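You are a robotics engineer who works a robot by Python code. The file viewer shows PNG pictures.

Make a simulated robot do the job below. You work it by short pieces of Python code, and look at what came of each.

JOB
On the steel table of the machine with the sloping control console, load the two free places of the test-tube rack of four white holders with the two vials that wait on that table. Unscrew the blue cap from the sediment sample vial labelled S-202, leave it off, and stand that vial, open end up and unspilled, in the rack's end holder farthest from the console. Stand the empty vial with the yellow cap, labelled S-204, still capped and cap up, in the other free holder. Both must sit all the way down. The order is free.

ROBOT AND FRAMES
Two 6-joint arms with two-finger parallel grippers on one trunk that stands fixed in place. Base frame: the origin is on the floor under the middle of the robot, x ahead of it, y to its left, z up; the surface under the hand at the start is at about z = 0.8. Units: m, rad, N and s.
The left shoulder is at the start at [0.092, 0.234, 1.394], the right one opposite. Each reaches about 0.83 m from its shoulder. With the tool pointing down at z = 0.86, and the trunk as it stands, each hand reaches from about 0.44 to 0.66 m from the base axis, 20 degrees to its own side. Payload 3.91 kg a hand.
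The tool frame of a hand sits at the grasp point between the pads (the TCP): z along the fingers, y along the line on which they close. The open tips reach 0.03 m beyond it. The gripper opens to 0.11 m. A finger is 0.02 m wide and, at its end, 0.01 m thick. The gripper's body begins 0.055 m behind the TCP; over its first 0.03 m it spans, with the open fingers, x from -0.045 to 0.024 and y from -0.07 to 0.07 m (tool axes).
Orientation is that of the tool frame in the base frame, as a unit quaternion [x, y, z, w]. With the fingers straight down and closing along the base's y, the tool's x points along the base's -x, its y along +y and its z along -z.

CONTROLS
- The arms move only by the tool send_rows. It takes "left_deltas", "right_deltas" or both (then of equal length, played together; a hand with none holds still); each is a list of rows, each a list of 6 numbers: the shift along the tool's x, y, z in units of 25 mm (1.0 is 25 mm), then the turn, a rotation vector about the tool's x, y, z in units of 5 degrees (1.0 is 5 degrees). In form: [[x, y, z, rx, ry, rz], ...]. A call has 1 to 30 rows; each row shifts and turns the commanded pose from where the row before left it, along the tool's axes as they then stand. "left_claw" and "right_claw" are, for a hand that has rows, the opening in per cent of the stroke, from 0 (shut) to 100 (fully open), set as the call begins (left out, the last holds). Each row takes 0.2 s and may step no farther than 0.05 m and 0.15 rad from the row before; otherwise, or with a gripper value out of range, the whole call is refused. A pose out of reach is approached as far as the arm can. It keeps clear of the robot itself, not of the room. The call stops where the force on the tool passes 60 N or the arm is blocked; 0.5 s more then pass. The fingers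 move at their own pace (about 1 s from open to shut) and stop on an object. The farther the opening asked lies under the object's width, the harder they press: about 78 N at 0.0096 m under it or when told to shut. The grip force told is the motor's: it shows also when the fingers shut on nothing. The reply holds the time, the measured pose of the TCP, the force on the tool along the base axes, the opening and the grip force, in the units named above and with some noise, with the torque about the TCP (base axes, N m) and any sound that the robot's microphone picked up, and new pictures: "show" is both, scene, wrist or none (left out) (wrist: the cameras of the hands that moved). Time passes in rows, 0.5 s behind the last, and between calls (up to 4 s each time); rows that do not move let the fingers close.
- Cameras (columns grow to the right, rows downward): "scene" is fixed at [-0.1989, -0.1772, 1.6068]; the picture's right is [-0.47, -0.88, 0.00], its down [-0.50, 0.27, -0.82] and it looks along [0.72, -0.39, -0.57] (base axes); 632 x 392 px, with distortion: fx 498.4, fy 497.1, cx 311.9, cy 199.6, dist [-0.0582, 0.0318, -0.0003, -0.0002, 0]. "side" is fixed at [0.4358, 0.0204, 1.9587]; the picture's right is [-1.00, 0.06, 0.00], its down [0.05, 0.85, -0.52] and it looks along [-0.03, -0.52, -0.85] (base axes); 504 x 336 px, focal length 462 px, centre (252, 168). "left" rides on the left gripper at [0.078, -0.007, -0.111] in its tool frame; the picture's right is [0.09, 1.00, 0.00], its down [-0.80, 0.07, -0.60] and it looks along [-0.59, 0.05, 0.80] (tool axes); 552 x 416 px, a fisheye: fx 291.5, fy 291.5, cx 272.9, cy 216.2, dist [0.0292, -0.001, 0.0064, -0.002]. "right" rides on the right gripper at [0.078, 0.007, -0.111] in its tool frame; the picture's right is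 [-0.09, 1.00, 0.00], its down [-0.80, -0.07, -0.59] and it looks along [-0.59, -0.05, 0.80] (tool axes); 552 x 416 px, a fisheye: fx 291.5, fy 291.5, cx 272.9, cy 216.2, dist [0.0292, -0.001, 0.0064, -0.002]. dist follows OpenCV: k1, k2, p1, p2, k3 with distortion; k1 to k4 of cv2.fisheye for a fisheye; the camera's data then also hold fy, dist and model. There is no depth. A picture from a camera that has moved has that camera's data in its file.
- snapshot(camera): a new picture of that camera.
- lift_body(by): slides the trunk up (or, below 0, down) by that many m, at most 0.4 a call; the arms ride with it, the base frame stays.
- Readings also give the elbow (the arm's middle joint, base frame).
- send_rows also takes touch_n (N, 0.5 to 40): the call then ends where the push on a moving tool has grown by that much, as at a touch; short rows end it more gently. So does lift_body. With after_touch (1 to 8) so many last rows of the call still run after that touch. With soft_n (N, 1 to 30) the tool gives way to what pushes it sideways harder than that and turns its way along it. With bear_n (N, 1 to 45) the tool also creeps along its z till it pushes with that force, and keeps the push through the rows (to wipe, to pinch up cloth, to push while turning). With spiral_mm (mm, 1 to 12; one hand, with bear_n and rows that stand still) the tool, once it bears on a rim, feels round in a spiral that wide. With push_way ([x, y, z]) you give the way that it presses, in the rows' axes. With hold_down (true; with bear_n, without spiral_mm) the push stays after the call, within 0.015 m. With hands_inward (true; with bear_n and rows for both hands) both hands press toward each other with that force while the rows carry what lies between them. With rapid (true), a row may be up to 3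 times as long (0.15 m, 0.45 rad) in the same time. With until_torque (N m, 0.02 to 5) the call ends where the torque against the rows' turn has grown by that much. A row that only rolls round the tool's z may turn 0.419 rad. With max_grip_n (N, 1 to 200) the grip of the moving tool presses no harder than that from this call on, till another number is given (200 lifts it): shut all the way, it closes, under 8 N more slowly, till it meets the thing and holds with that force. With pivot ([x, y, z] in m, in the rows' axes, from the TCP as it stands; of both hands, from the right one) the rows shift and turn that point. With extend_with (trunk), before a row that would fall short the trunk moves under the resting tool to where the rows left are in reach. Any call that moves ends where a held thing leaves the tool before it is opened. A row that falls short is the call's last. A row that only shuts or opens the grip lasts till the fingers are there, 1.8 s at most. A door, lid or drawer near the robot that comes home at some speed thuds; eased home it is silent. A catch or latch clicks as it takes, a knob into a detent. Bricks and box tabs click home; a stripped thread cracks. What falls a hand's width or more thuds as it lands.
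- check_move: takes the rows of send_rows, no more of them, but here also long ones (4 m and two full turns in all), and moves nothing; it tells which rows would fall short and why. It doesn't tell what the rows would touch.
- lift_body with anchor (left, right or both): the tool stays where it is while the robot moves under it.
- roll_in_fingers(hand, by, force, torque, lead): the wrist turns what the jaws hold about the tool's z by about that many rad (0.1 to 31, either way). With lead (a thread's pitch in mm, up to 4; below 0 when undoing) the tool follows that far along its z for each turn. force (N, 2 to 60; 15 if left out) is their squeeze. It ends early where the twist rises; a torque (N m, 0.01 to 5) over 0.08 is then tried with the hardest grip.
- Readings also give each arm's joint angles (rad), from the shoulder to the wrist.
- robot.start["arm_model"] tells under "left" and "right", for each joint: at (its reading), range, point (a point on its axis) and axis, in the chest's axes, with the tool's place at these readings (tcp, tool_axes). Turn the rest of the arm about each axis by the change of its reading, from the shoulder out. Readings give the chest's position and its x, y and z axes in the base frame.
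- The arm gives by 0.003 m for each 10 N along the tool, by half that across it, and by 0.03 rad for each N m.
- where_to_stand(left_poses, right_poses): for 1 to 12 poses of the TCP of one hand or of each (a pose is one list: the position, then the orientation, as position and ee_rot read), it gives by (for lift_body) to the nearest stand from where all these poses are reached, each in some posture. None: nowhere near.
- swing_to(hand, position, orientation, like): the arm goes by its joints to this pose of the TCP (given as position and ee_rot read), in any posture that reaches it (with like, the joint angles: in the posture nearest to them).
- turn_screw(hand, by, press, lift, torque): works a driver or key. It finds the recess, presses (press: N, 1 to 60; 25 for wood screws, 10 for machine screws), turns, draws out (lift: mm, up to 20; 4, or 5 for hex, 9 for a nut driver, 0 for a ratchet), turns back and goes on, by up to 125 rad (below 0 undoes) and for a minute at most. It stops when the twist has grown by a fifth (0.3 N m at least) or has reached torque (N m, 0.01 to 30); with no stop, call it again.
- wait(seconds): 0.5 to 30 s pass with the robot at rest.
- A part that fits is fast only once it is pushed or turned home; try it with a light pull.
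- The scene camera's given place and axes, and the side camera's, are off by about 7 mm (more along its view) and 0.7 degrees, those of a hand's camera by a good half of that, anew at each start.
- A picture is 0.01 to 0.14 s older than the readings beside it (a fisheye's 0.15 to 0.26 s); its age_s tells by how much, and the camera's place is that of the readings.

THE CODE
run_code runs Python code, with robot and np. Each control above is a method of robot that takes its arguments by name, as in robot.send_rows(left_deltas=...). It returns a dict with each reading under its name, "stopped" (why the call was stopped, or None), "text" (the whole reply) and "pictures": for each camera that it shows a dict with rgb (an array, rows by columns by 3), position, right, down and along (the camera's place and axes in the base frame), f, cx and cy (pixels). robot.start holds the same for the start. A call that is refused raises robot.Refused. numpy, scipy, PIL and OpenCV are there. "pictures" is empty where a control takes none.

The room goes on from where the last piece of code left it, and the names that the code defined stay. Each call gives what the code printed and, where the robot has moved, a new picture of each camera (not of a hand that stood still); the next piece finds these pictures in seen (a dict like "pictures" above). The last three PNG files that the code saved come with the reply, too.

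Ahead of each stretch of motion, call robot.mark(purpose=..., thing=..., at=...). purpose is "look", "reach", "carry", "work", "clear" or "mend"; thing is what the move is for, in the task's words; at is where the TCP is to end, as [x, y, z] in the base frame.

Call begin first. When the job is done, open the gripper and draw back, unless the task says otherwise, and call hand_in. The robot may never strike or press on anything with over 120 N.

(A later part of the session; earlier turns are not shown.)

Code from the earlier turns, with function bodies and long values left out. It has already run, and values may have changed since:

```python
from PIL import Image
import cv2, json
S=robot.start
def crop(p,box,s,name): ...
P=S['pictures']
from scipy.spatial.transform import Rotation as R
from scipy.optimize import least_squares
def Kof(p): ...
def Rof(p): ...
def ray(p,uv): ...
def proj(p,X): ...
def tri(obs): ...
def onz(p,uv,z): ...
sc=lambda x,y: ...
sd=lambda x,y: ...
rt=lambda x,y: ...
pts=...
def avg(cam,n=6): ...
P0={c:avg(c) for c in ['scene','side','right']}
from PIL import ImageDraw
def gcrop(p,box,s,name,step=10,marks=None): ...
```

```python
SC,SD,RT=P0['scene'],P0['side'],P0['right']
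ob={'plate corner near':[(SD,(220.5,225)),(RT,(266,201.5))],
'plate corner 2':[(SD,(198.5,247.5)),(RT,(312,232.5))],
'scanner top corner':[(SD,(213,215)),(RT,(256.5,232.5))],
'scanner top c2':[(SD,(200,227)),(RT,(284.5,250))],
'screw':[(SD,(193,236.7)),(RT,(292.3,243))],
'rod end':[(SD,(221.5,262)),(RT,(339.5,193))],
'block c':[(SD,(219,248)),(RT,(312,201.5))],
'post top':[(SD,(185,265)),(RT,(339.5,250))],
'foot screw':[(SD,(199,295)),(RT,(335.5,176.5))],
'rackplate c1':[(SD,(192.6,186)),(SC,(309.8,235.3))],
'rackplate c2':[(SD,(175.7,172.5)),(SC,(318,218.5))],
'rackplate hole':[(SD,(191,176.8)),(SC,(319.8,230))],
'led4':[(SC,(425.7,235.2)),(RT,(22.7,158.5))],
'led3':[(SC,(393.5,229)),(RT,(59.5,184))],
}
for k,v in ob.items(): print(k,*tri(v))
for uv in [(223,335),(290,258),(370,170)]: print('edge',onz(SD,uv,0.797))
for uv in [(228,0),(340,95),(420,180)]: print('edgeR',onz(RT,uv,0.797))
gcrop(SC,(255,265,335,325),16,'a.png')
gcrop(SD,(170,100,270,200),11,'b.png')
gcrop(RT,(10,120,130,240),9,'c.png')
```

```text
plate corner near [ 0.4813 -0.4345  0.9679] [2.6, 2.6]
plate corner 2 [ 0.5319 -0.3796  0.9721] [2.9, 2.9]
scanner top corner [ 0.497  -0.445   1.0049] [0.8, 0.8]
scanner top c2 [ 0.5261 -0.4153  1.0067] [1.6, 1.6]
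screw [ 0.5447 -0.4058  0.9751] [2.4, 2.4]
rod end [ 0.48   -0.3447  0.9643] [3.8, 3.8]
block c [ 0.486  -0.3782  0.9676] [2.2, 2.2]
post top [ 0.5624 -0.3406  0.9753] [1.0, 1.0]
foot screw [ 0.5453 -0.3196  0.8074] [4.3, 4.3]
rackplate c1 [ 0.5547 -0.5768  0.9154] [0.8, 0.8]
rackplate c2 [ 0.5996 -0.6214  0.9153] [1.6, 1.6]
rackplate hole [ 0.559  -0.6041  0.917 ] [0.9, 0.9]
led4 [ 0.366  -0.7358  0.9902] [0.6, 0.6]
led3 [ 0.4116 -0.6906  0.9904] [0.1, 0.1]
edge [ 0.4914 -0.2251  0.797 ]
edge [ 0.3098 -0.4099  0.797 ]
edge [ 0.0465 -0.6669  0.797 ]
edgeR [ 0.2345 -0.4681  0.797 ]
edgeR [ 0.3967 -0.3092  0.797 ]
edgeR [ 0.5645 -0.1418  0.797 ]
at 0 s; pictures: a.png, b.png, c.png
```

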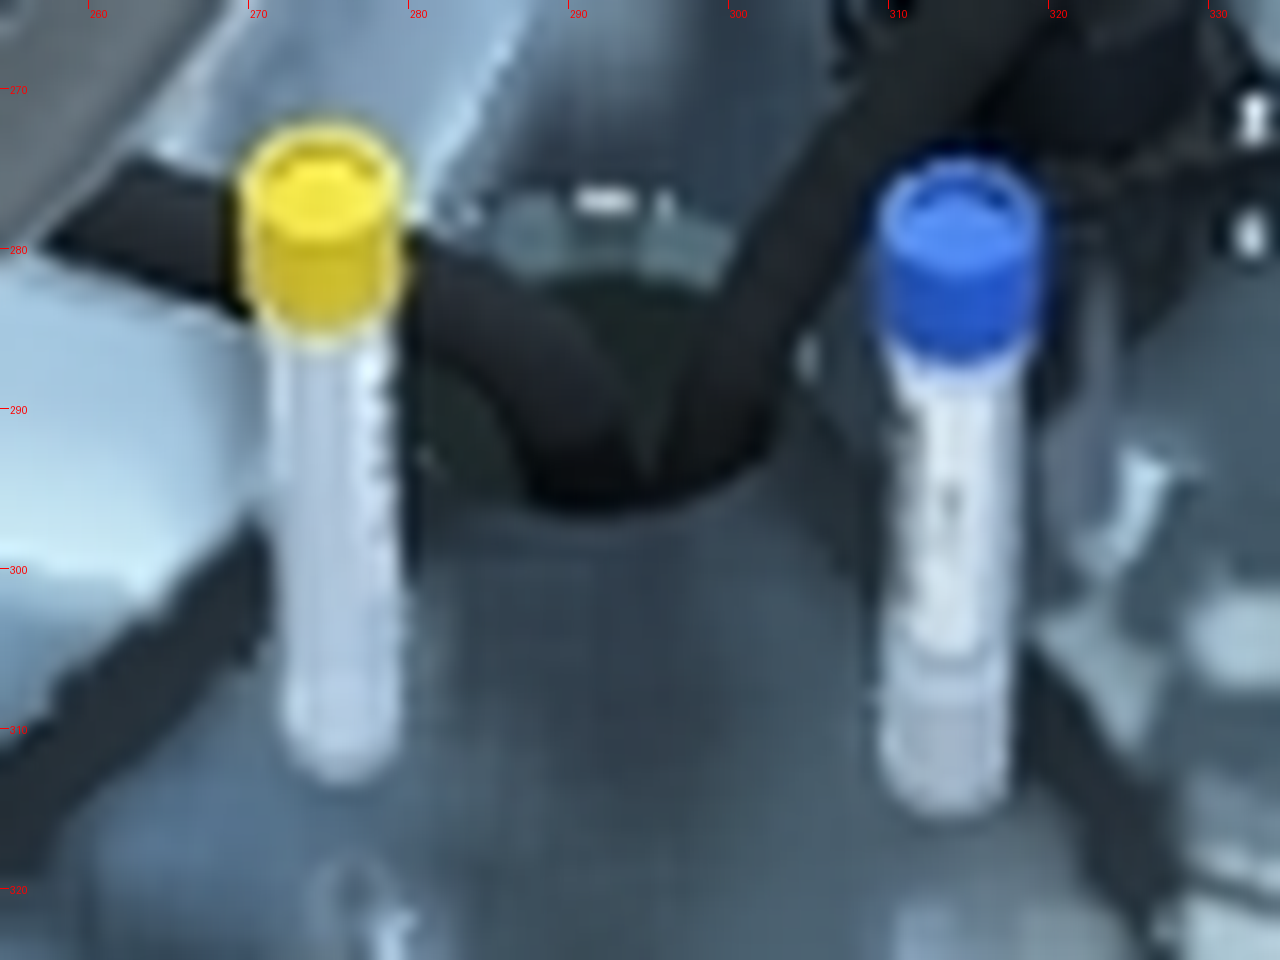

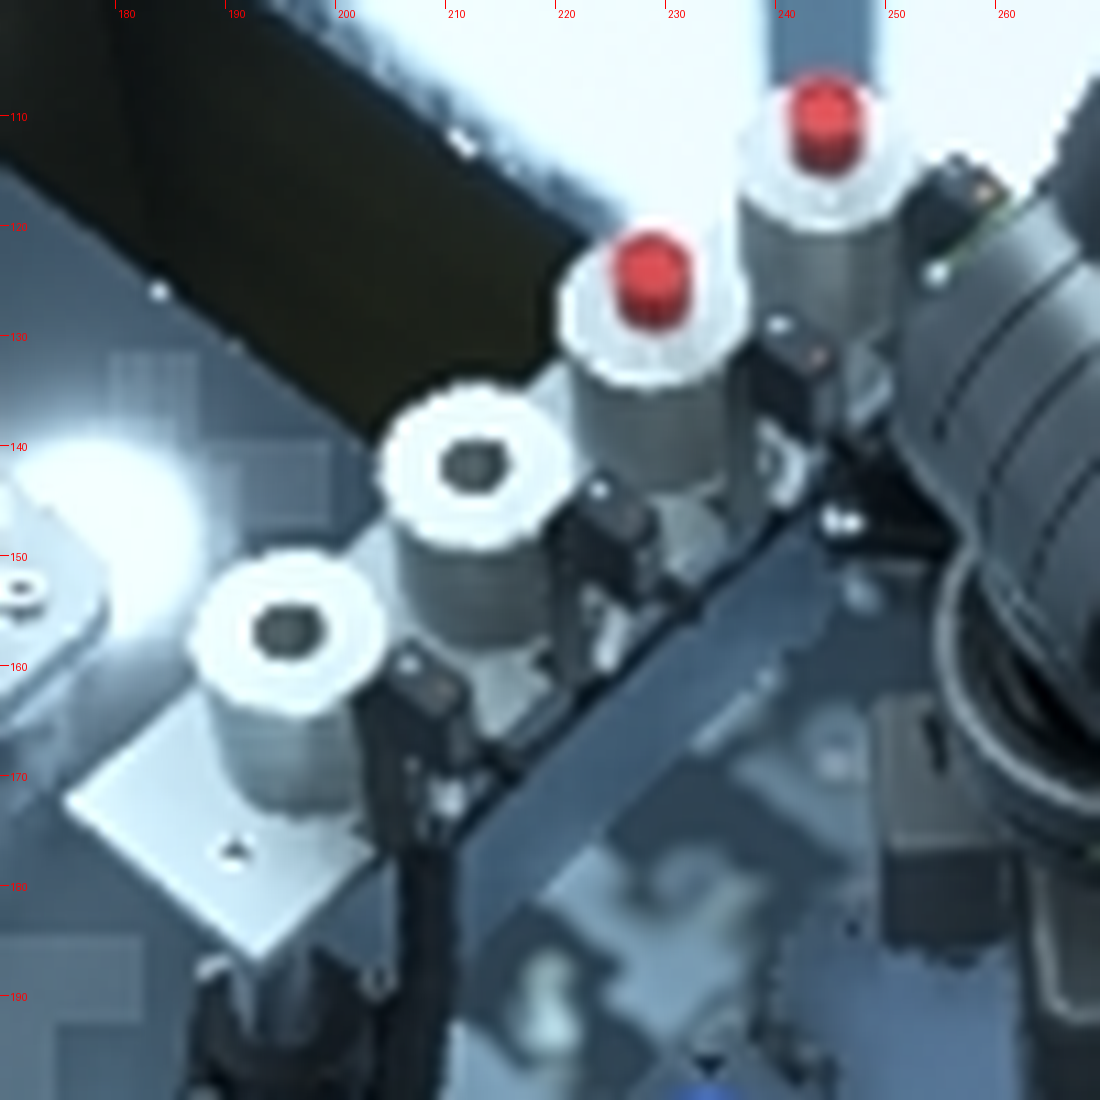

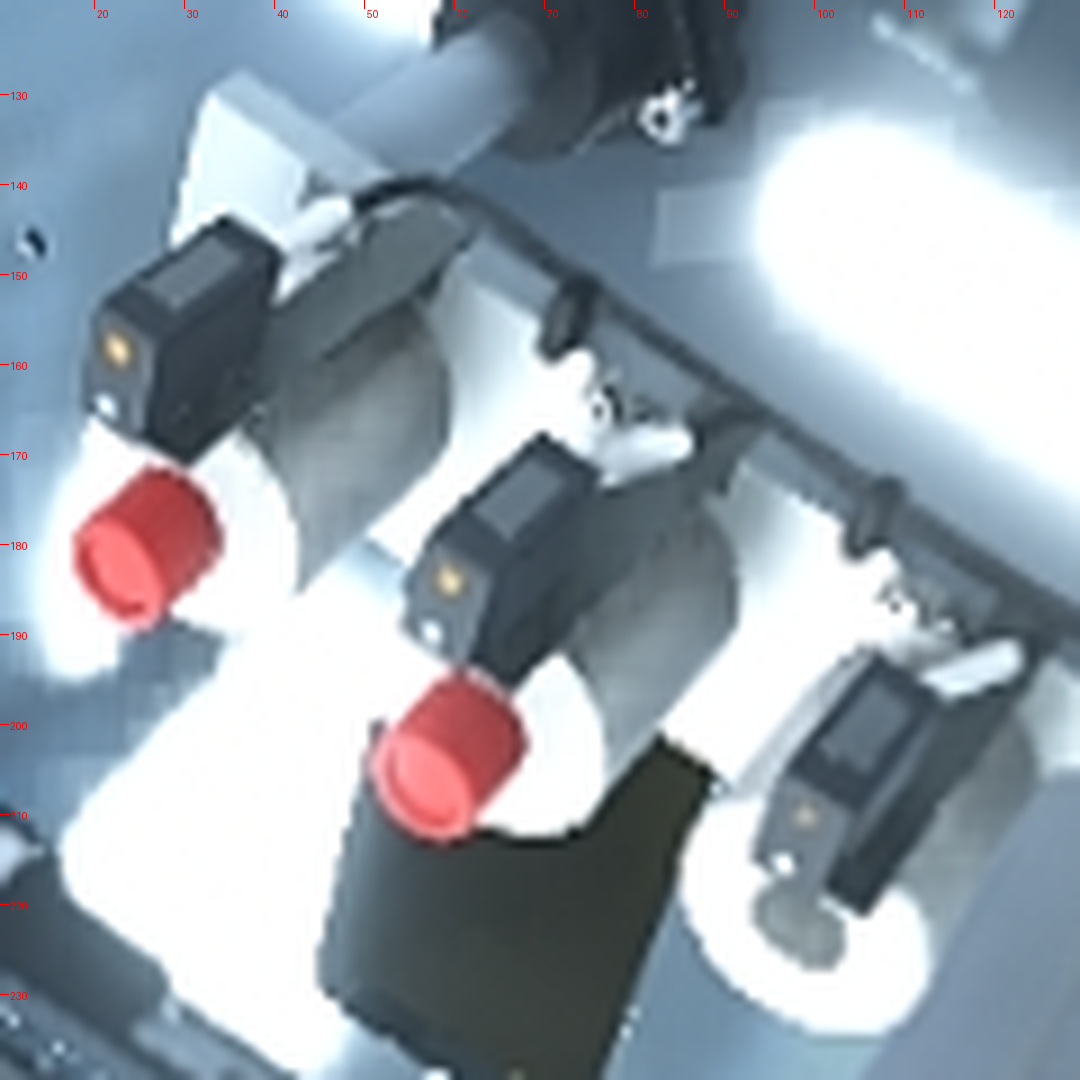

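```python
AM=S['arm_model']; CH0=np.array(S['chest position']); CA=np.array(S['chest axes']).T
def fk(h,q,dz=0,pts=False):
    m=AM[h]; Rm=np.eye(3); t=np.zeros(3); js=[]
    for i in range(7):
        p=np.array(m['point'][i]); js.append(Rm@p+t)
        if i==2: continue
        a=np.array(m['axis'][i]); a=a/np.linalg.norm(a); Ri=R.from_rotvec(a*(q[i]-m['at'][i])).as_matrix()
        t=t+Rm@(p-Ri@p); Rm=Rm@Ri
    c=CH0+[0,0,dz]
    pos=c+CA@(Rm@np.array(m['tcp'])+t); Ro=CA@Rm@np.array(m['tool_axes']).T
    if pts: return pos,Ro,[c+CA@j for j in js]
    return pos,Ro
IDX=[0,1,3,4,5,6]
def ik(h,pos,Ro,q0,dz=0):
    rg=np.array(AM[h]['range'])[IDX]
    def f(x):
        q=np.zeros(7);q[IDX]=x;p,r=fk(h,q,dz)
        return np.r_[p-pos,0.2*R.from_matrix(r@Ro.T).as_rotvec()]
    s=least_squares(f,np.clip(np.array(q0)[IDX],rg[:,0]+1e-4,rg[:,1]-1e-4),bounds=(rg[:,0],rg[:,1]))
    q=np.zeros(7);q[IDX]=s.x;return q,np.linalg.norm(s.fun)
def ori(psi,th):
    psi,th=np.radians([psi,th]); hd=np.array([np.cos(psi),np.sin(psi),0]); up=np.array([0,0,1.])
    z=hd*np.cos(th)-up*np.sin(th); x=hd*np.sin(th)+up*np.cos(th); return np.c_[x,np.cross(z,x),z]
for h in['left','right']: print(fk(h,S[h+'_joint angles'])[0],S[h+'_position'])
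qR=np.array(S['right_joint angles']);qL=np.array(S['left_joint angles'])
def follow(h,q,p0,R0,p1,R1,dz=0,n=8):
    rv=R.from_matrix(R1@R0.T).as_rotvec(); e=0
    for s in np.linspace(0,1,n+1)[1:]:
        q,er=ik(h,p0+(p1-p0)*s,R.from_rotvec(rv*s).as_matrix()@R0,q,dz); e=max(e,er)
    return q,e,er
for dz in [0,-0.1,-0.2]:
    print('dz',dz)
    p0,R0=fk('right',qR,dz)
    for nm,G,o in [('yel',[.489,-.461,.892],ori(0,35)),('yel-15',[.489,-.461,.892],ori(-15,35)),('h2',[.4975,-.683,1.01],ori(-30,35)),('h2up',[.4975,-.683,1.11],ori(-30,35)),('blue',[.449,-.532,.89],ori(-45,90)),('h1',[.542,-.637,1.005],ori(-45,90)),('h1 70',[.542,-.637,1.005],ori(-45,70)),('M',[.42,-.25,1.1],ori(-45,90)),('cap',[.38,-.48,.81],ori(-45,90))]:
        p1=np.array(G)-0.02*o[:,2]; q,e,er=follow('right',qR,p0,R0,p1,o,dz); print(nm,q,round(e,4),round(er,4),fk('right',q,dz,True)[2][3])
```

```text
[0.6355 0.2343 0.9412] [0.6405, 0.2336, 0.9386]
[ 0.3583 -0.4128  1.152 ] [0.3644, -0.4137, 1.1489]
dz 0
yel [-1.1519  2.5366  0.      1.9896 -0.6662 -0.4655 -0.1287] 0.2072 0.2072 [ 0.2812 -0.4701  1.5379]
yel-15 [-1.1519  2.5656  0.      2.0175 -0.4366 -0.5093 -0.1027] 0.2087 0.2087 [ 0.2881 -0.4627  1.5392]
h2 [-1.1519  2.259   0.      1.6741 -0.4275 -0.3923 -0.1417] 0.1189 0.1189 [ 0.207  -0.5295  1.5189]
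h2up [-1.1519  2.3035  0.      1.6172 -0.449  -0.4576 -0.0701] 0.0348 0.0348 [ 0.2198 -0.5213  1.5227]
blue [-1.1519  2.541   0.      1.8049  2.4825 -0.1208 -2.4802] 0.1769 0.1769 [ 0.2822 -0.469   1.5381]
h1 [-1.1519  2.56    0.      1.4519  2.8623 -0.347  -2.8689] 0.1394 0.1394 [ 0.2868 -0.4642  1.5389]
h1 70 [-1.1519  2.5568  0.      1.5426  2.2473 -0.1079 -2.2696] 0.1192 0.1192 [ 0.286  -0.465   1.5388]
M [-0.7575  2.5656  0.      2.3152 -0.8988  0.0146  1.1098] 0.1233 0.1233 [ 0.2447 -0.4442  1.6117]
cap [-1.1519  2.3805  0.      1.9785  1.3609 -0.0992 -1.4943] 0.2342 0.2342 [ 0.2411 -0.506   1.5286]
dz -0.1
yel [-1.1519  2.5354  0.      1.9957 -0.6861 -0.5847 -0.1148] 0.1167 0.1167 [ 0.2809 -0.4704  1.4378]
yel-15 [-1.1519  2.5656  0.      2.037  -0.452  -0.6467 -0.0988] 0.1193 0.1193 [ 0.2881 -0.4627  1.4392]
h2 [-1.1519  2.3035  0.      1.6172 -0.449  -0.4576 -0.0701] 0.0348 0.0348 [ 0.2198 -0.5213  1.4227]
h2up [-0.7257  2.0355  0.      1.662   0.2215 -0.3471 -1.0567] 0.0038 0.0 [ 0.132  -0.5551  1.4198]
blue [-1.1519  2.5656  0.      1.7116  2.8335 -0.228  -2.8094] 0.0861 0.0861 [ 0.2881 -0.4627  1.4392]
h1 [-1.1519  2.5656  0.      1.2768  2.8623 -0.5581 -2.8908] 0.0783 0.0783 [ 0.2881 -0.4627  1.4392]
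h1 70 [-1.1519  2.5656  0.      1.3705  2.8417 -0.2691 -2.8605] 0.0431 0.0431 [ 0.2881 -0.4627  1.4392]
M [-0.4393  2.5656  0.      2.3255  2.4318 -0.3138 -2.0647] 0.097 0.097 [ 0.1907 -0.4332  1.5548]
cap [-1.1519  2.5098  0.      1.95    1.8217 -0.0927 -1.838 ] 0.1371 0.1371 [ 0.2746 -0.4767  1.4365]
dz -0.2
yel [-1.1519  2.5129  0.      2.0213 -0.7071 -0.7702 -0.1298] 0.0404 0.0304 [ 0.2754 -0.4759  1.3367]
yel-15 [-1.1519  2.5656  0.      2.0862 -0.4477 -0.8673 -0.1218] 0.0529 0.0369 [ 0.2881 -0.4627  1.3392]
h2 [-0.7257  2.0355  0.      1.662   0.2215 -0.3471 -1.0567] 0.0038 0.0 [ 0.132  -0.5551  1.3198]
h2up [-0.2098  1.8703  0.      1.6165  1.0974 -0.6823 -2.1547] 0.0288 0.0288 [ 0.0986 -0.5708  1.2891]
blue [-1.0971  2.5656  0.      1.5795  2.8623 -0.4774 -2.8364] 0.0187 0.0187 [ 0.2839 -0.4599  1.3502]
h1 [-1.0576  2.5656  0.      1.0984  2.8623 -0.8759 -2.9144] 0.0472 0.0472 [ 0.2804 -0.458   1.3579]
h1 70 [-1.0362  2.5656  0.      1.2155  2.776  -0.5748 -2.8215] 0.0062 0.0062 [ 0.2785 -0.4569  1.3621]
M [-0.1445  2.5656  0.      2.2579  2.5987 -0.6394 -2.0958] 0.0861 0.0861 [ 0.1305 -0.4272  1.4783]
cap [-1.1519  2.5656  0.      1.8872  2.4977 -0.147  -2.4644] 0.0411 0.0411 [ 0.2881 -0.4627  1.3392]
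at 0 s; pictures: none, as the robot has not moved
```

```python
CH0=np.array(S['chest position'])+[0.0055,-0.0008,-0.003]
rng=np.random.default_rng(0)
def allik(h,pos,Ro,dz=0,n=14):
    rg=np.array(AM[h]['range']); out=[]
    for i in range(n):
        q,e=ik(h,pos,Ro,rg[:,0]+rng.random(7)*(rg[:,1]-rg[:,0]),dz)
        if e<1e-4 and not any(np.abs(q-o).max()<0.05 for o in out): out.append(q)
    return sorted(out,key=lambda q:(round(q[1],1),q[5]))
import time; t0=time.time()
for dz in [0,-0.15,-0.3]:
    print('dz',dz)
    for nm,G,o in [('yel',[.489,-.461,.892],ori(0,35)),('h2',[.4975,-.683,1.01],ori(-30,35)),('blue',[.449,-.532,.89],ori(-45,90)),('h1',[.542,-.637,1.005],ori(-45,90)),('h1up',[.542,-.637,1.1],ori(-45,90)),('M',[.42,-.25,1.1],ori(-45,90)),('cap',[.38,-.48,.81],ori(-45,90))]:
        p1=np.array(G)-0.02*o[:,2]
        for q in allik('right',p1,o,dz,10): print(' ',nm,q.round(2),fk('right',q,dz,True)[2][3].round(2))
print(time.time()-t0)
```

```text
dz 0
  yel [-0.18  0.58  0.    1.5   0.77 -0.39  2.92] [ 0.04 -0.43  1.1 ]
  yel [-0.18  0.58  0.    1.5  -2.37  0.38 -0.22] [ 0.04 -0.43  1.1 ]
  h2 [-0.11  1.    0.    1.4   0.43 -0.52 -2.4 ] [ 0.07 -0.53  1.2 ]
  h2 [-0.11  1.    0.    1.4  -2.72  0.52  0.74] [ 0.07 -0.53  1.2 ]
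  blue [ 0.2   0.73  0.    1.22  0.72 -1.5  -2.54] [ 0.17 -0.47  1.14]
  blue [ 0.2   0.73  0.    1.22 -2.42  1.5   0.6 ] [ 0.17 -0.47  1.14]
  h1 [ 0.72  0.86  0.    0.57  0.67 -1.53 -2.89] [ 0.3  -0.48  1.24]
  h1 [ 0.72  0.86  0.    0.57 -2.47  1.53  0.25] [ 0.3  -0.48  1.24]
  h1up [ 0.73  0.96  0.    0.8   0.73 -1.76 -2.8 ] [ 0.29 -0.5   1.27]
  h1up [ 0.73  0.96  0.    0.8  -2.41  1.76  0.34] [ 0.29 -0.5   1.27]
  cap [-0.    0.59  0.    1.33  0.6  -1.37 -2.49] [ 0.1  -0.43  1.1 ]
  cap [-0.    0.59  0.    1.32 -2.54  1.36  0.65] [ 0.1  -0.43  1.1 ]
dz -0.15
  yel [-0.25  0.92  0.    1.95  0.56 -0.64 -2.74] [ 0.03 -0.51  1.03]
  yel [-0.25  0.92  0.    1.95 -2.58  0.64  0.4 ] [ 0.03 -0.51  1.03]
  h2 [-0.27  1.48  0.    1.67  0.62 -0.61 -2.05] [ 0.07 -0.58  1.21]
  h2 [-0.27  1.48  0.    1.66 -2.52  0.61  1.09] [ 0.07 -0.58  1.21]
  h2 [-1.07  2.25  0.    1.62  2.74  0.46  2.96] [ 0.21 -0.53  1.38]
  blue [ 0.21  0.99  0.    1.55  0.99 -1.77 -2.32] [ 0.16 -0.53  1.05]
  blue [ 0.21  0.99  0.    1.55 -2.15  1.77  0.82] [ 0.16 -0.53  1.05]
  h1 [ 0.79  1.01  0.    0.85  0.75 -1.88 -2.78] [ 0.29 -0.51  1.14]
  cap [-0.05  0.87  0.    1.76  0.87 -1.65 -2.22] [ 0.09 -0.5   1.01]
  cap [-0.05  0.87  0.    1.76 -2.27  1.65  0.92] [ 0.09 -0.5   1.01]
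dz -0.3
  yel [-0.39  1.67  0.    2.18  0.45 -0.54 -1.88] [ 0.08 -0.58  1.12]
  yel [-0.39  1.67  0.    2.18 -2.69  0.54  1.26] [ 0.08 -0.58  1.12]
  yel [-0.67  2.06  0.    2.16 -0.23 -0.48 -0.93] [ 0.14 -0.55  1.23]
  blue [ 0.38  1.24  0.    1.65  1.29 -1.96 -2.17] [ 0.18 -0.56  1.  ]
  blue [ 0.38  1.24  0.    1.65 -1.85  1.96  0.97] [ 0.18 -0.56  1.  ]
  blue [-0.8   2.48  0.    1.58 -0.57  0.79  0.55] [ 0.24 -0.47  1.29]
  cap [ 0.01  1.3   0.    1.98  1.32 -1.69 -1.96] [ 0.11 -0.57  0.99]
  cap [ 0.01  1.29  0.    1.98 -1.82  1.69  1.18] [ 0.11 -0.57  0.99]
  cap [-0.87  2.43  0.    1.93  2.19 -0.47 -2.21] [ 0.24 -0.49  1.27]
  cap [-0.87  2.43  0.    1.93 -0.95  0.47  0.94] [ 0.24 -0.49  1.27]
3.8201863765716553
at 0 s; pictures: none, as the robot has not moved
```

```python
def ori2(psi,th): return ori(psi,th)@np.diag([-1,-1,1.])
for k,v in {'console top':[(SC,(553.5,297)),(SD,(346,88.5))]}.items(): print(k,*tri(v))
for z in (0.8,0.85,0.9): print(onz(SD,(373,147),z))
for psi,th,back,up in [(5,40,0.13,0.0),(5,40,0.13,0.04),(5,45,0.16,0.02)]:
    o=ori2(psi,th); p1=np.array([.489,-.461,.892])-back*o[:,2]+[0,0,up]
    sols=allik('right',p1,o); print(p1,[s.round(2) for s in sols])
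    q1=[s for s in sols if s[5]<0][0]
    for s in np.linspace(0,1,11):
        q=qR+(q1-qR)*s; p,r,js=fk('right',q,0,True); print(round(s,1),p.round(3),'z',r[:,2].round(2),'cam',(p+r@[.078,0,-.111]).round(2),'wrist',js[5].round(2),'elb',js[3].round(2))
```

```text
console top [ 0.1264 -0.8177  0.9917] [1.4, 1.4]
[ 0.0226 -0.7455  0.8   ]
[ 0.0404 -0.7125  0.85  ]
[ 0.0583 -0.6794  0.9   ]
[ 0.3898 -0.4697  0.9756] [array([-0.46,  0.87,  0.  ,  1.86,  0.77, -0.44,  0.06])]
0.0 [ 0.364 -0.414  1.149] z [ 0.  0. -1.] cam [ 0.29 -0.41  1.26] wrist [ 0.36 -0.41  1.34] elb [ 0.24 -0.46  1.6 ]
0.1 [ 0.373 -0.432  1.145] z [ 0.11  0.05 -0.99] cam [ 0.28 -0.44  1.25] wrist [ 0.35 -0.44  1.33] elb [ 0.21 -0.5   1.58]
0.2 [ 0.379 -0.45   1.139] z [ 0.21  0.09 -0.97] cam [ 0.28 -0.46  1.23] wrist [ 0.34 -0.47  1.32] elb [ 0.17 -0.53  1.55]
0.3 [ 0.384 -0.466  1.129] z [ 0.31  0.12 -0.94] cam [ 0.28 -0.49  1.21] wrist [ 0.33 -0.49  1.31] elb [ 0.13 -0.56  1.52]
0.4 [ 0.386 -0.48   1.116] z [ 0.4   0.14 -0.9 ] cam [ 0.27 -0.5   1.18] wrist [ 0.31 -0.51  1.29] elb [ 0.1  -0.57  1.48]
0.5 [ 0.387 -0.492  1.099] z [ 0.49  0.15 -0.86] cam [ 0.27 -0.51  1.16] wrist [ 0.29 -0.52  1.26] elb [ 0.07 -0.58  1.43]
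0.6 [ 0.387 -0.499  1.079] z [ 0.56  0.15 -0.81] cam [ 0.26 -0.52  1.12] wrist [ 0.28 -0.53  1.23] elb [ 0.04 -0.58  1.38]
0.7 [ 0.387 -0.501  1.056] z [ 0.63  0.13 -0.77] cam [ 0.26 -0.52  1.09] wrist [ 0.27 -0.53  1.2 ] elb [ 0.01 -0.58  1.33]
0.8 [ 0.387 -0.497  1.03 ] z [ 0.68  0.12 -0.72] cam [ 0.25 -0.52  1.06] wrist [ 0.26 -0.52  1.17] elb [-0.01 -0.56  1.28]
0.9 [ 0.388 -0.487  1.003] z [ 0.73  0.09 -0.68] cam [ 0.25 -0.5   1.02] wrist [ 0.25 -0.5   1.13] elb [-0.02 -0.53  1.23]
1.0 [ 0.39  -0.47   0.976] z [ 0.76  0.07 -0.64] cam [ 0.26 -0.48  0.99] wrist [ 0.24 -0.48  1.1 ] elb [-0.03 -0.5   1.18]
[ 0.3898 -0.4697  1.0156] [array([-0.51,  1.01,  0.  ,  1.97,  0.68, -0.45,  0.3 ]), array([-0.51,  1.01,  0.  ,  1.97, -2.46,  0.45, -2.84])]
0.0 [ 0.364 -0.414  1.149] z [ 0.  0. -1.] cam [ 0.29 -0.41  1.26] wrist [ 0.36 -0.41  1.34] elb [ 0.24 -0.46  1.6 ]
0.1 [ 0.37  -0.429  1.145] z [ 0.09  0.05 -0.99] cam [ 0.28 -0.44  1.25] wrist [ 0.35 -0.44  1.33] elb [ 0.21 -0.49  1.58]
0.2 [ 0.374 -0.444  1.138] z [ 0.19  0.09 -0.98] cam [ 0.28 -0.46  1.23] wrist [ 0.34 -0.46  1.32] elb [ 0.18 -0.53  1.56]
0.3 [ 0.377 -0.457  1.129] z [ 0.28  0.11 -0.95] cam [ 0.27 -0.48  1.21] wrist [ 0.32 -0.48  1.31] elb [ 0.14 -0.55  1.53]
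0.4 [ 0.38  -0.468  1.118] z [ 0.37  0.13 -0.92] cam [ 0.27 -0.49  1.19] wrist [ 0.31 -0.49  1.29] elb [ 0.11 -0.57  1.49]
0.5 [ 0.381 -0.477  1.105] z [ 0.45  0.15 -0.88] cam [ 0.26 -0.5   1.17] wrist [ 0.3  -0.5   1.27] elb [ 0.08 -0.58  1.45]
0.6 [ 0.383 -0.483  1.09 ] z [ 0.53  0.15 -0.84] cam [ 0.26 -0.51  1.14] wrist [ 0.28 -0.51  1.25] elb [ 0.05 -0.58  1.41]
0.7 [ 0.384 -0.486  1.073] z [ 0.6   0.14 -0.79] cam [ 0.26 -0.51  1.11] wrist [ 0.27 -0.51  1.22] elb [ 0.02 -0.58  1.36]
0.8 [ 0.385 -0.484  1.055] z [ 0.66  0.12 -0.74] cam [ 0.25 -0.5   1.08] wrist [ 0.26 -0.51  1.19] elb [ 0.   -0.57  1.32]
0.9 [ 0.387 -0.479  1.035] z [ 0.72  0.1  -0.69] cam [ 0.25 -0.5   1.06] wrist [ 0.25 -0.5   1.17] elb [-0.02 -0.55  1.27]
1.0 [ 0.39  -0.47   1.016] z [ 0.76  0.07 -0.64] cam [ 0.26 -0.48  1.03] wrist [ 0.24 -0.48  1.14] elb [-0.03 -0.53  1.23]
[ 0.3763 -0.4709  1.0251] [array([-0.54,  1.11,  0.  ,  2.03,  0.69, -0.51,  0.39]), array([-0.54,  1.11,  0.  ,  2.02, -2.45,  0.51, -2.75])]
0.0 [ 0.364 -0.414  1.149] z [ 0.  0. -1.] cam [ 0.29 -0.41  1.26] wrist [ 0.36 -0.41  1.34] elb [ 0.24 -0.46  1.6 ]
0.1 [ 0.366 -0.428  1.144] z [ 0.08  0.04 -1.  ] cam [ 0.28 -0.44  1.25] wrist [ 0.35 -0.44  1.33] elb [ 0.21 -0.49  1.58]
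0.2 [ 0.368 -0.441  1.137] z [ 0.16  0.07 -0.98] cam [ 0.27 -0.45  1.23] wrist [ 0.34 -0.46  1.32] elb [ 0.18 -0.52  1.56]
0.3 [ 0.37  -0.453  1.128] z [ 0.24  0.1  -0.97] cam [ 0.27 -0.47  1.22] wrist [ 0.32 -0.47  1.31] elb [ 0.15 -0.55  1.53]
0.4 [ 0.37  -0.463  1.117] z [ 0.31  0.12 -0.94] cam [ 0.26 -0.48  1.2 ] wrist [ 0.31 -0.49  1.3 ] elb [ 0.12 -0.57  1.5 ]
0.5 [ 0.371 -0.471  1.105] z [ 0.39  0.13 -0.91] cam [ 0.26 -0.49  1.17] wrist [ 0.3  -0.5   1.28] elb [ 0.09 -0.58  1.46]
0.6 [ 0.371 -0.477  1.091] z [ 0.47  0.13 -0.88] cam [ 0.25 -0.5   1.15] wrist [ 0.28 -0.5   1.26] elb [ 0.06 -0.58  1.42]
0.7 [ 0.372 -0.48   1.075] z [ 0.53  0.13 -0.84] cam [ 0.25 -0.5   1.13] wrist [ 0.27 -0.5   1.23] elb [ 0.03 -0.58  1.38]
0.8 [ 0.373 -0.48   1.059] z [ 0.6   0.11 -0.79] cam [ 0.24 -0.5   1.1 ] wrist [ 0.26 -0.5   1.21] elb [ 0.01 -0.58  1.34]
0.9 [ 0.374 -0.477  1.042] z [ 0.66  0.09 -0.75] cam [ 0.24 -0.49  1.07] wrist [ 0.25 -0.49  1.18] elb [-0.01 -0.56  1.3 ]
1.0 [ 0.376 -0.471  1.025] z [ 0.7   0.06 -0.71] cam [ 0.24 -0.48  1.05] wrist [ 0.24 -0.48  1.16] elb [-0.03 -0.54  1.26]
at 0 s; pictures: none, as the robot has not moved
```

```python
def quat(o): return R.from_matrix(o).as_quat().tolist()
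ST={}
def upd(r,show=True):
    ST.update({k:v for k,v in r.items() if k!='pictures'})
    if show: print(r['text'])
    return r
upd(S,False)
def pose(h): return np.array(ST[h+'_position']),R.from_quat(ST[h+'_ee_rot']).as_matrix()
oY=ori2(5,38); p1=np.array([.489,-.461,.892])-0.13*oY[:,2]+[0,0,0.003]
q1=[s for s in allik('right',p1,oY) if s[5]<0][0]; print(p1,q1)
robot.mark(purpose='reach',thing='yellow-capped vial S-204',at=(np.array([.489,-.461,.892])-0.018*oY[:,2]).tolist())
r=upd(robot.swing_to(hand='right',position=p1.tolist(),orientation=quat(oY),like=q1.tolist()))
P1={c:avg(c,4) for c in ['scene','side','right']}; ST1=dict(ST)
gcrop(P1['right'],(0,0,552,416),3,'a.png',20)
```

```text
[ 0.3869 -0.4699  0.975 ] [-0.4796  0.8657  0.      1.8557  0.7811 -0.3879  0.0379]
time: 4.3
left_position: [0.6402, 0.2335, 0.9388]
left_ee_rot: [0.0, 1.0, 0.001, -0.001]
left_ft_force: [0.4, -0.7, 0.1]
left_torque: [0.02, -0.01, -0.03]
left_width: 0.1099
left_grip_force: 0.0
left_joint angles: [0.771, 0.138, 0.0, 0.796, 0.168, -1.55, 0.077]
left_elbow: [0.3477, 0.2539, 1.1583]
right_position: [0.3863, -0.4701, 0.9745]
right_ee_rot: [-0.038, 0.899, 0.017, 0.436]
right_ft_force: [-0.7, -0.5, -0.2]
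right_torque: [0.02, -0.01, -0.02]
right_width: 0.1101
right_grip_force: 0.1
right_joint angles: [-0.475, 0.862, 0.0, 1.852, 0.773, -0.391, 0.04]
right_elbow: [-0.0383, -0.4941, 1.185]
trunk travel left (down, up): [-0.885, 0.055]
chest position: [0.0036, -0.0026, 1.3893]
chest axes: [[1.0, 0.0, -0.0032], [0.0, 1.0, 0.0013], [0.0032, -0.0013, 1.0]]
at 4 s; pictures: scene, right, side, a.png
```

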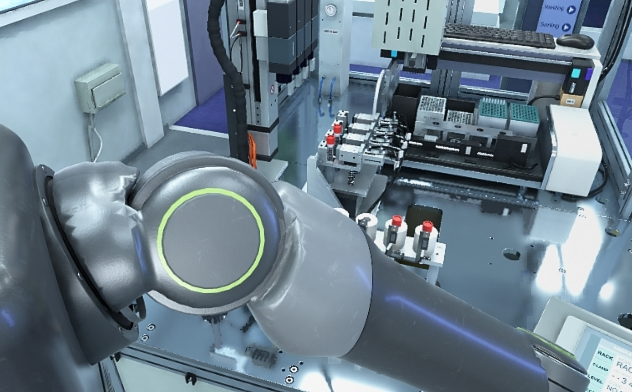

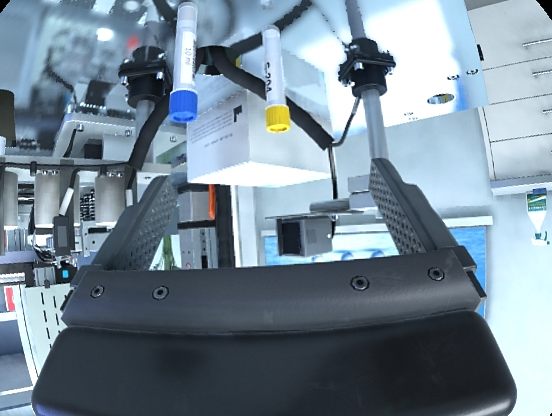

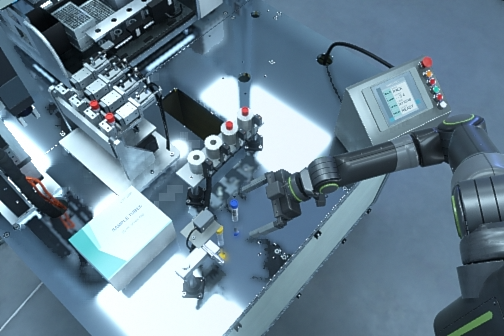

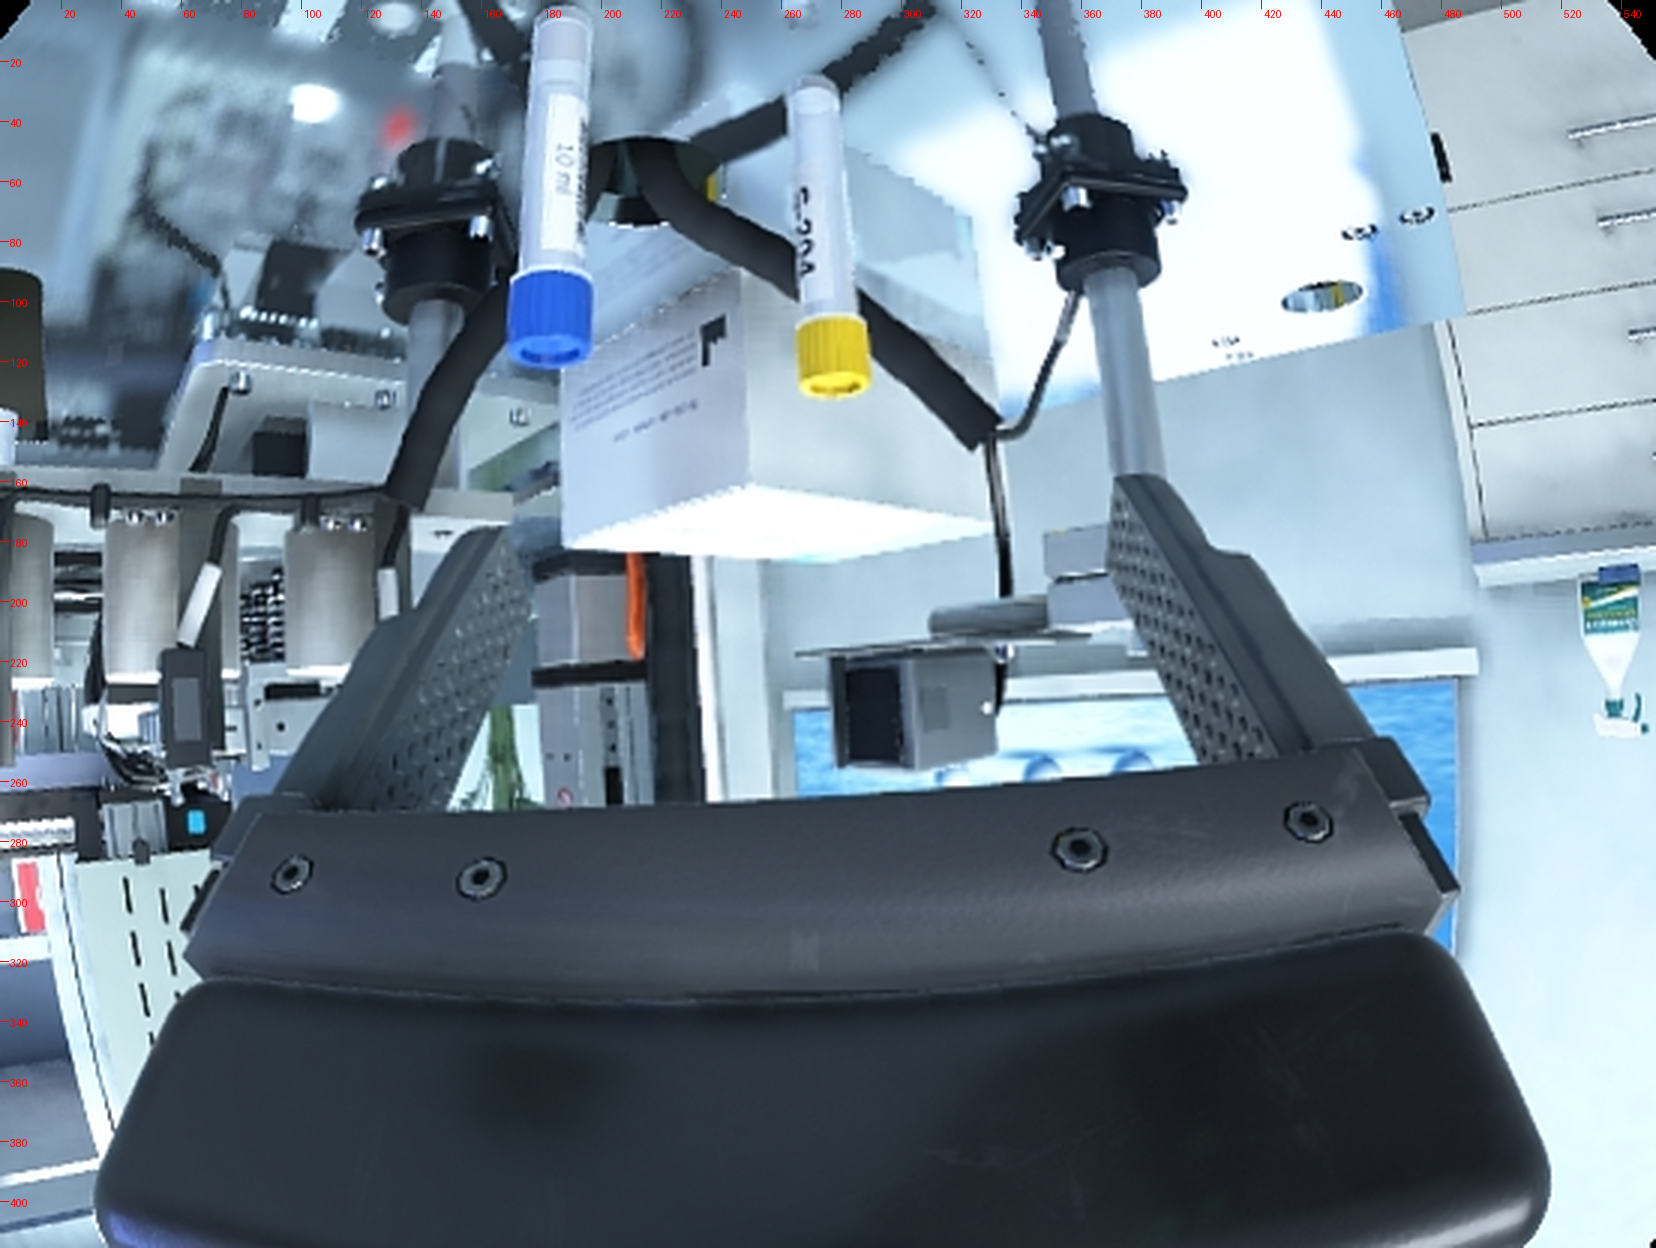

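```python
R1=P1['right']; p,o=pose('right')
print('cam in tool',o.T@(R1['position']-p),'\n',Rof(R1)@o)
pS,oS=np.array(S['right_position']),R.from_quat(S['right_ee_rot']).as_matrix()
print('cam in tool',oS.T@(RT['position']-pS),'\n',Rof(RT)@oS)
tips=np.array([[sx*.01,sy*.055,z] for sx in(-1,1) for sy in(-1,1) for z in (.03,.02,.01,0)])
m=proj(R1,p+tips@o.T)
gcrop(R1,(100,150,220,280),8,'a.png',10,m); gcrop(R1,(345,140,465,270),8,'b.png',10,m)
gcrop(R1,(155,0,305,140),8,'c.png',10,proj(R1,[[.4488,-.5317,.8969],[.4885,-.4608,.9022],[.4496,-.5322,.7908],[.4896,-.4604,.7948]]))
```

```text
cam in tool [ 0.0766  0.0073 -0.1106] 
 [[-0.088   0.9961 -0.002 ]
 [-0.8008 -0.0719 -0.5945]
 [-0.5924 -0.0507  0.8041]]
cam in tool [ 0.0783  0.0074 -0.1129] 
 [[-0.0889  0.996   0.0034]
 [-0.8015 -0.0696 -0.5939]
 [-0.5913 -0.0555  0.8045]]
at 4 s; pictures: a.png, b.png, c.png
```

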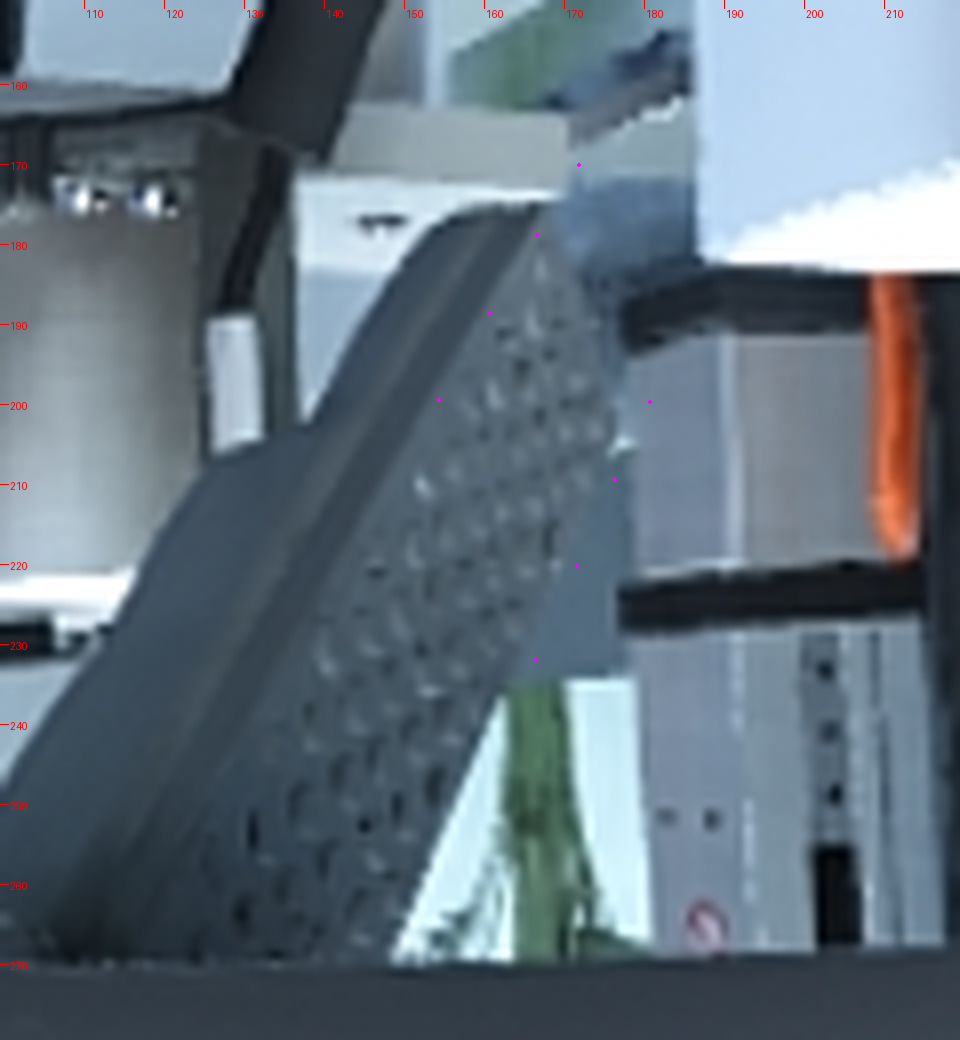

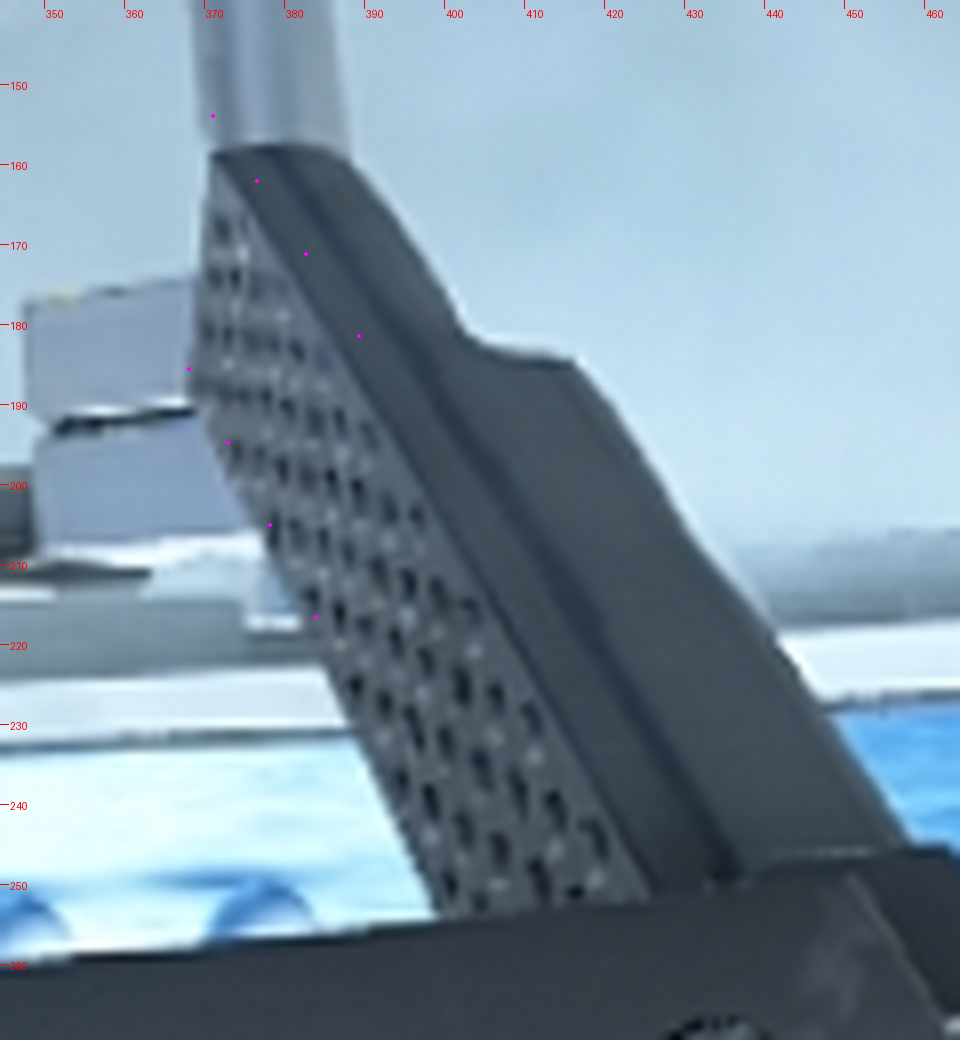

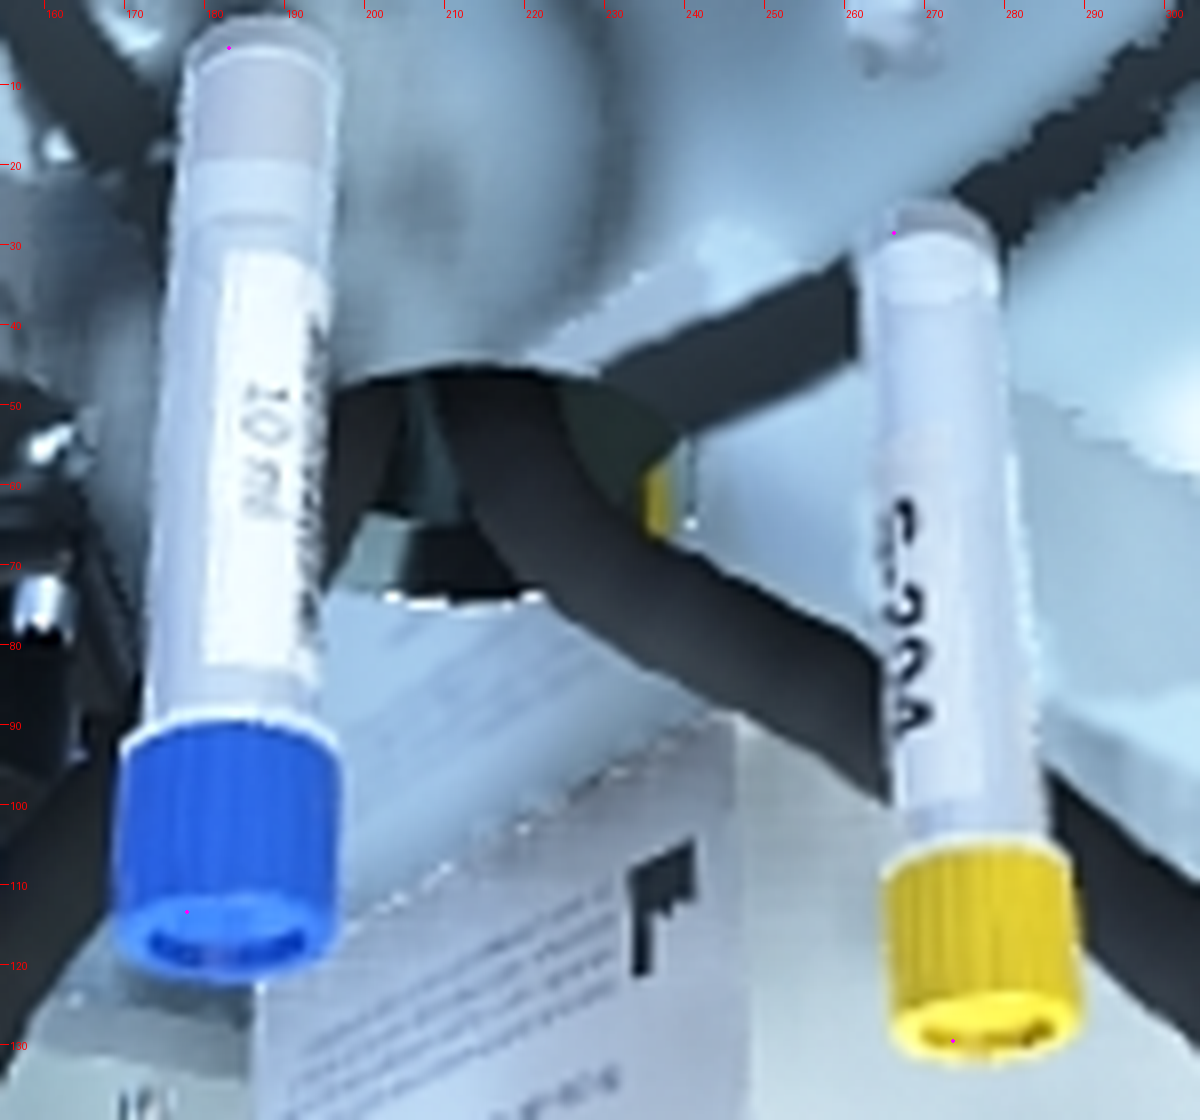

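```python
for i in range(3):
    pp=robot.snapshot(camera='right')['pictures']['right']; print(pp['position'],pp['along'])
print(seen['right']['position'],R1['position'],RT['position'],P['right']['position'])
gcrop(RT,(180,120,280,200),12,'a.png')
gcrop(P1['side'],(225,160,345,250),11,'b.png')
gcrop(R1,(255,160,395,270),9,'c.png')
```

```text
[ 0.2519 -0.474   0.9828] [ 0.999   0.0324 -0.0326]
[ 0.2519 -0.474   0.9828] [ 0.999   0.0324 -0.0326]
[ 0.2519 -0.474   0.9828] [ 0.999   0.0324 -0.0326]
[ 0.2519 -0.474   0.9828] [ 0.2519 -0.474   0.9828] [ 0.2861 -0.4067  1.2618] [ 0.2861 -0.4067  1.2618]
at 4 s; pictures: a.png, b.png, c.png
```

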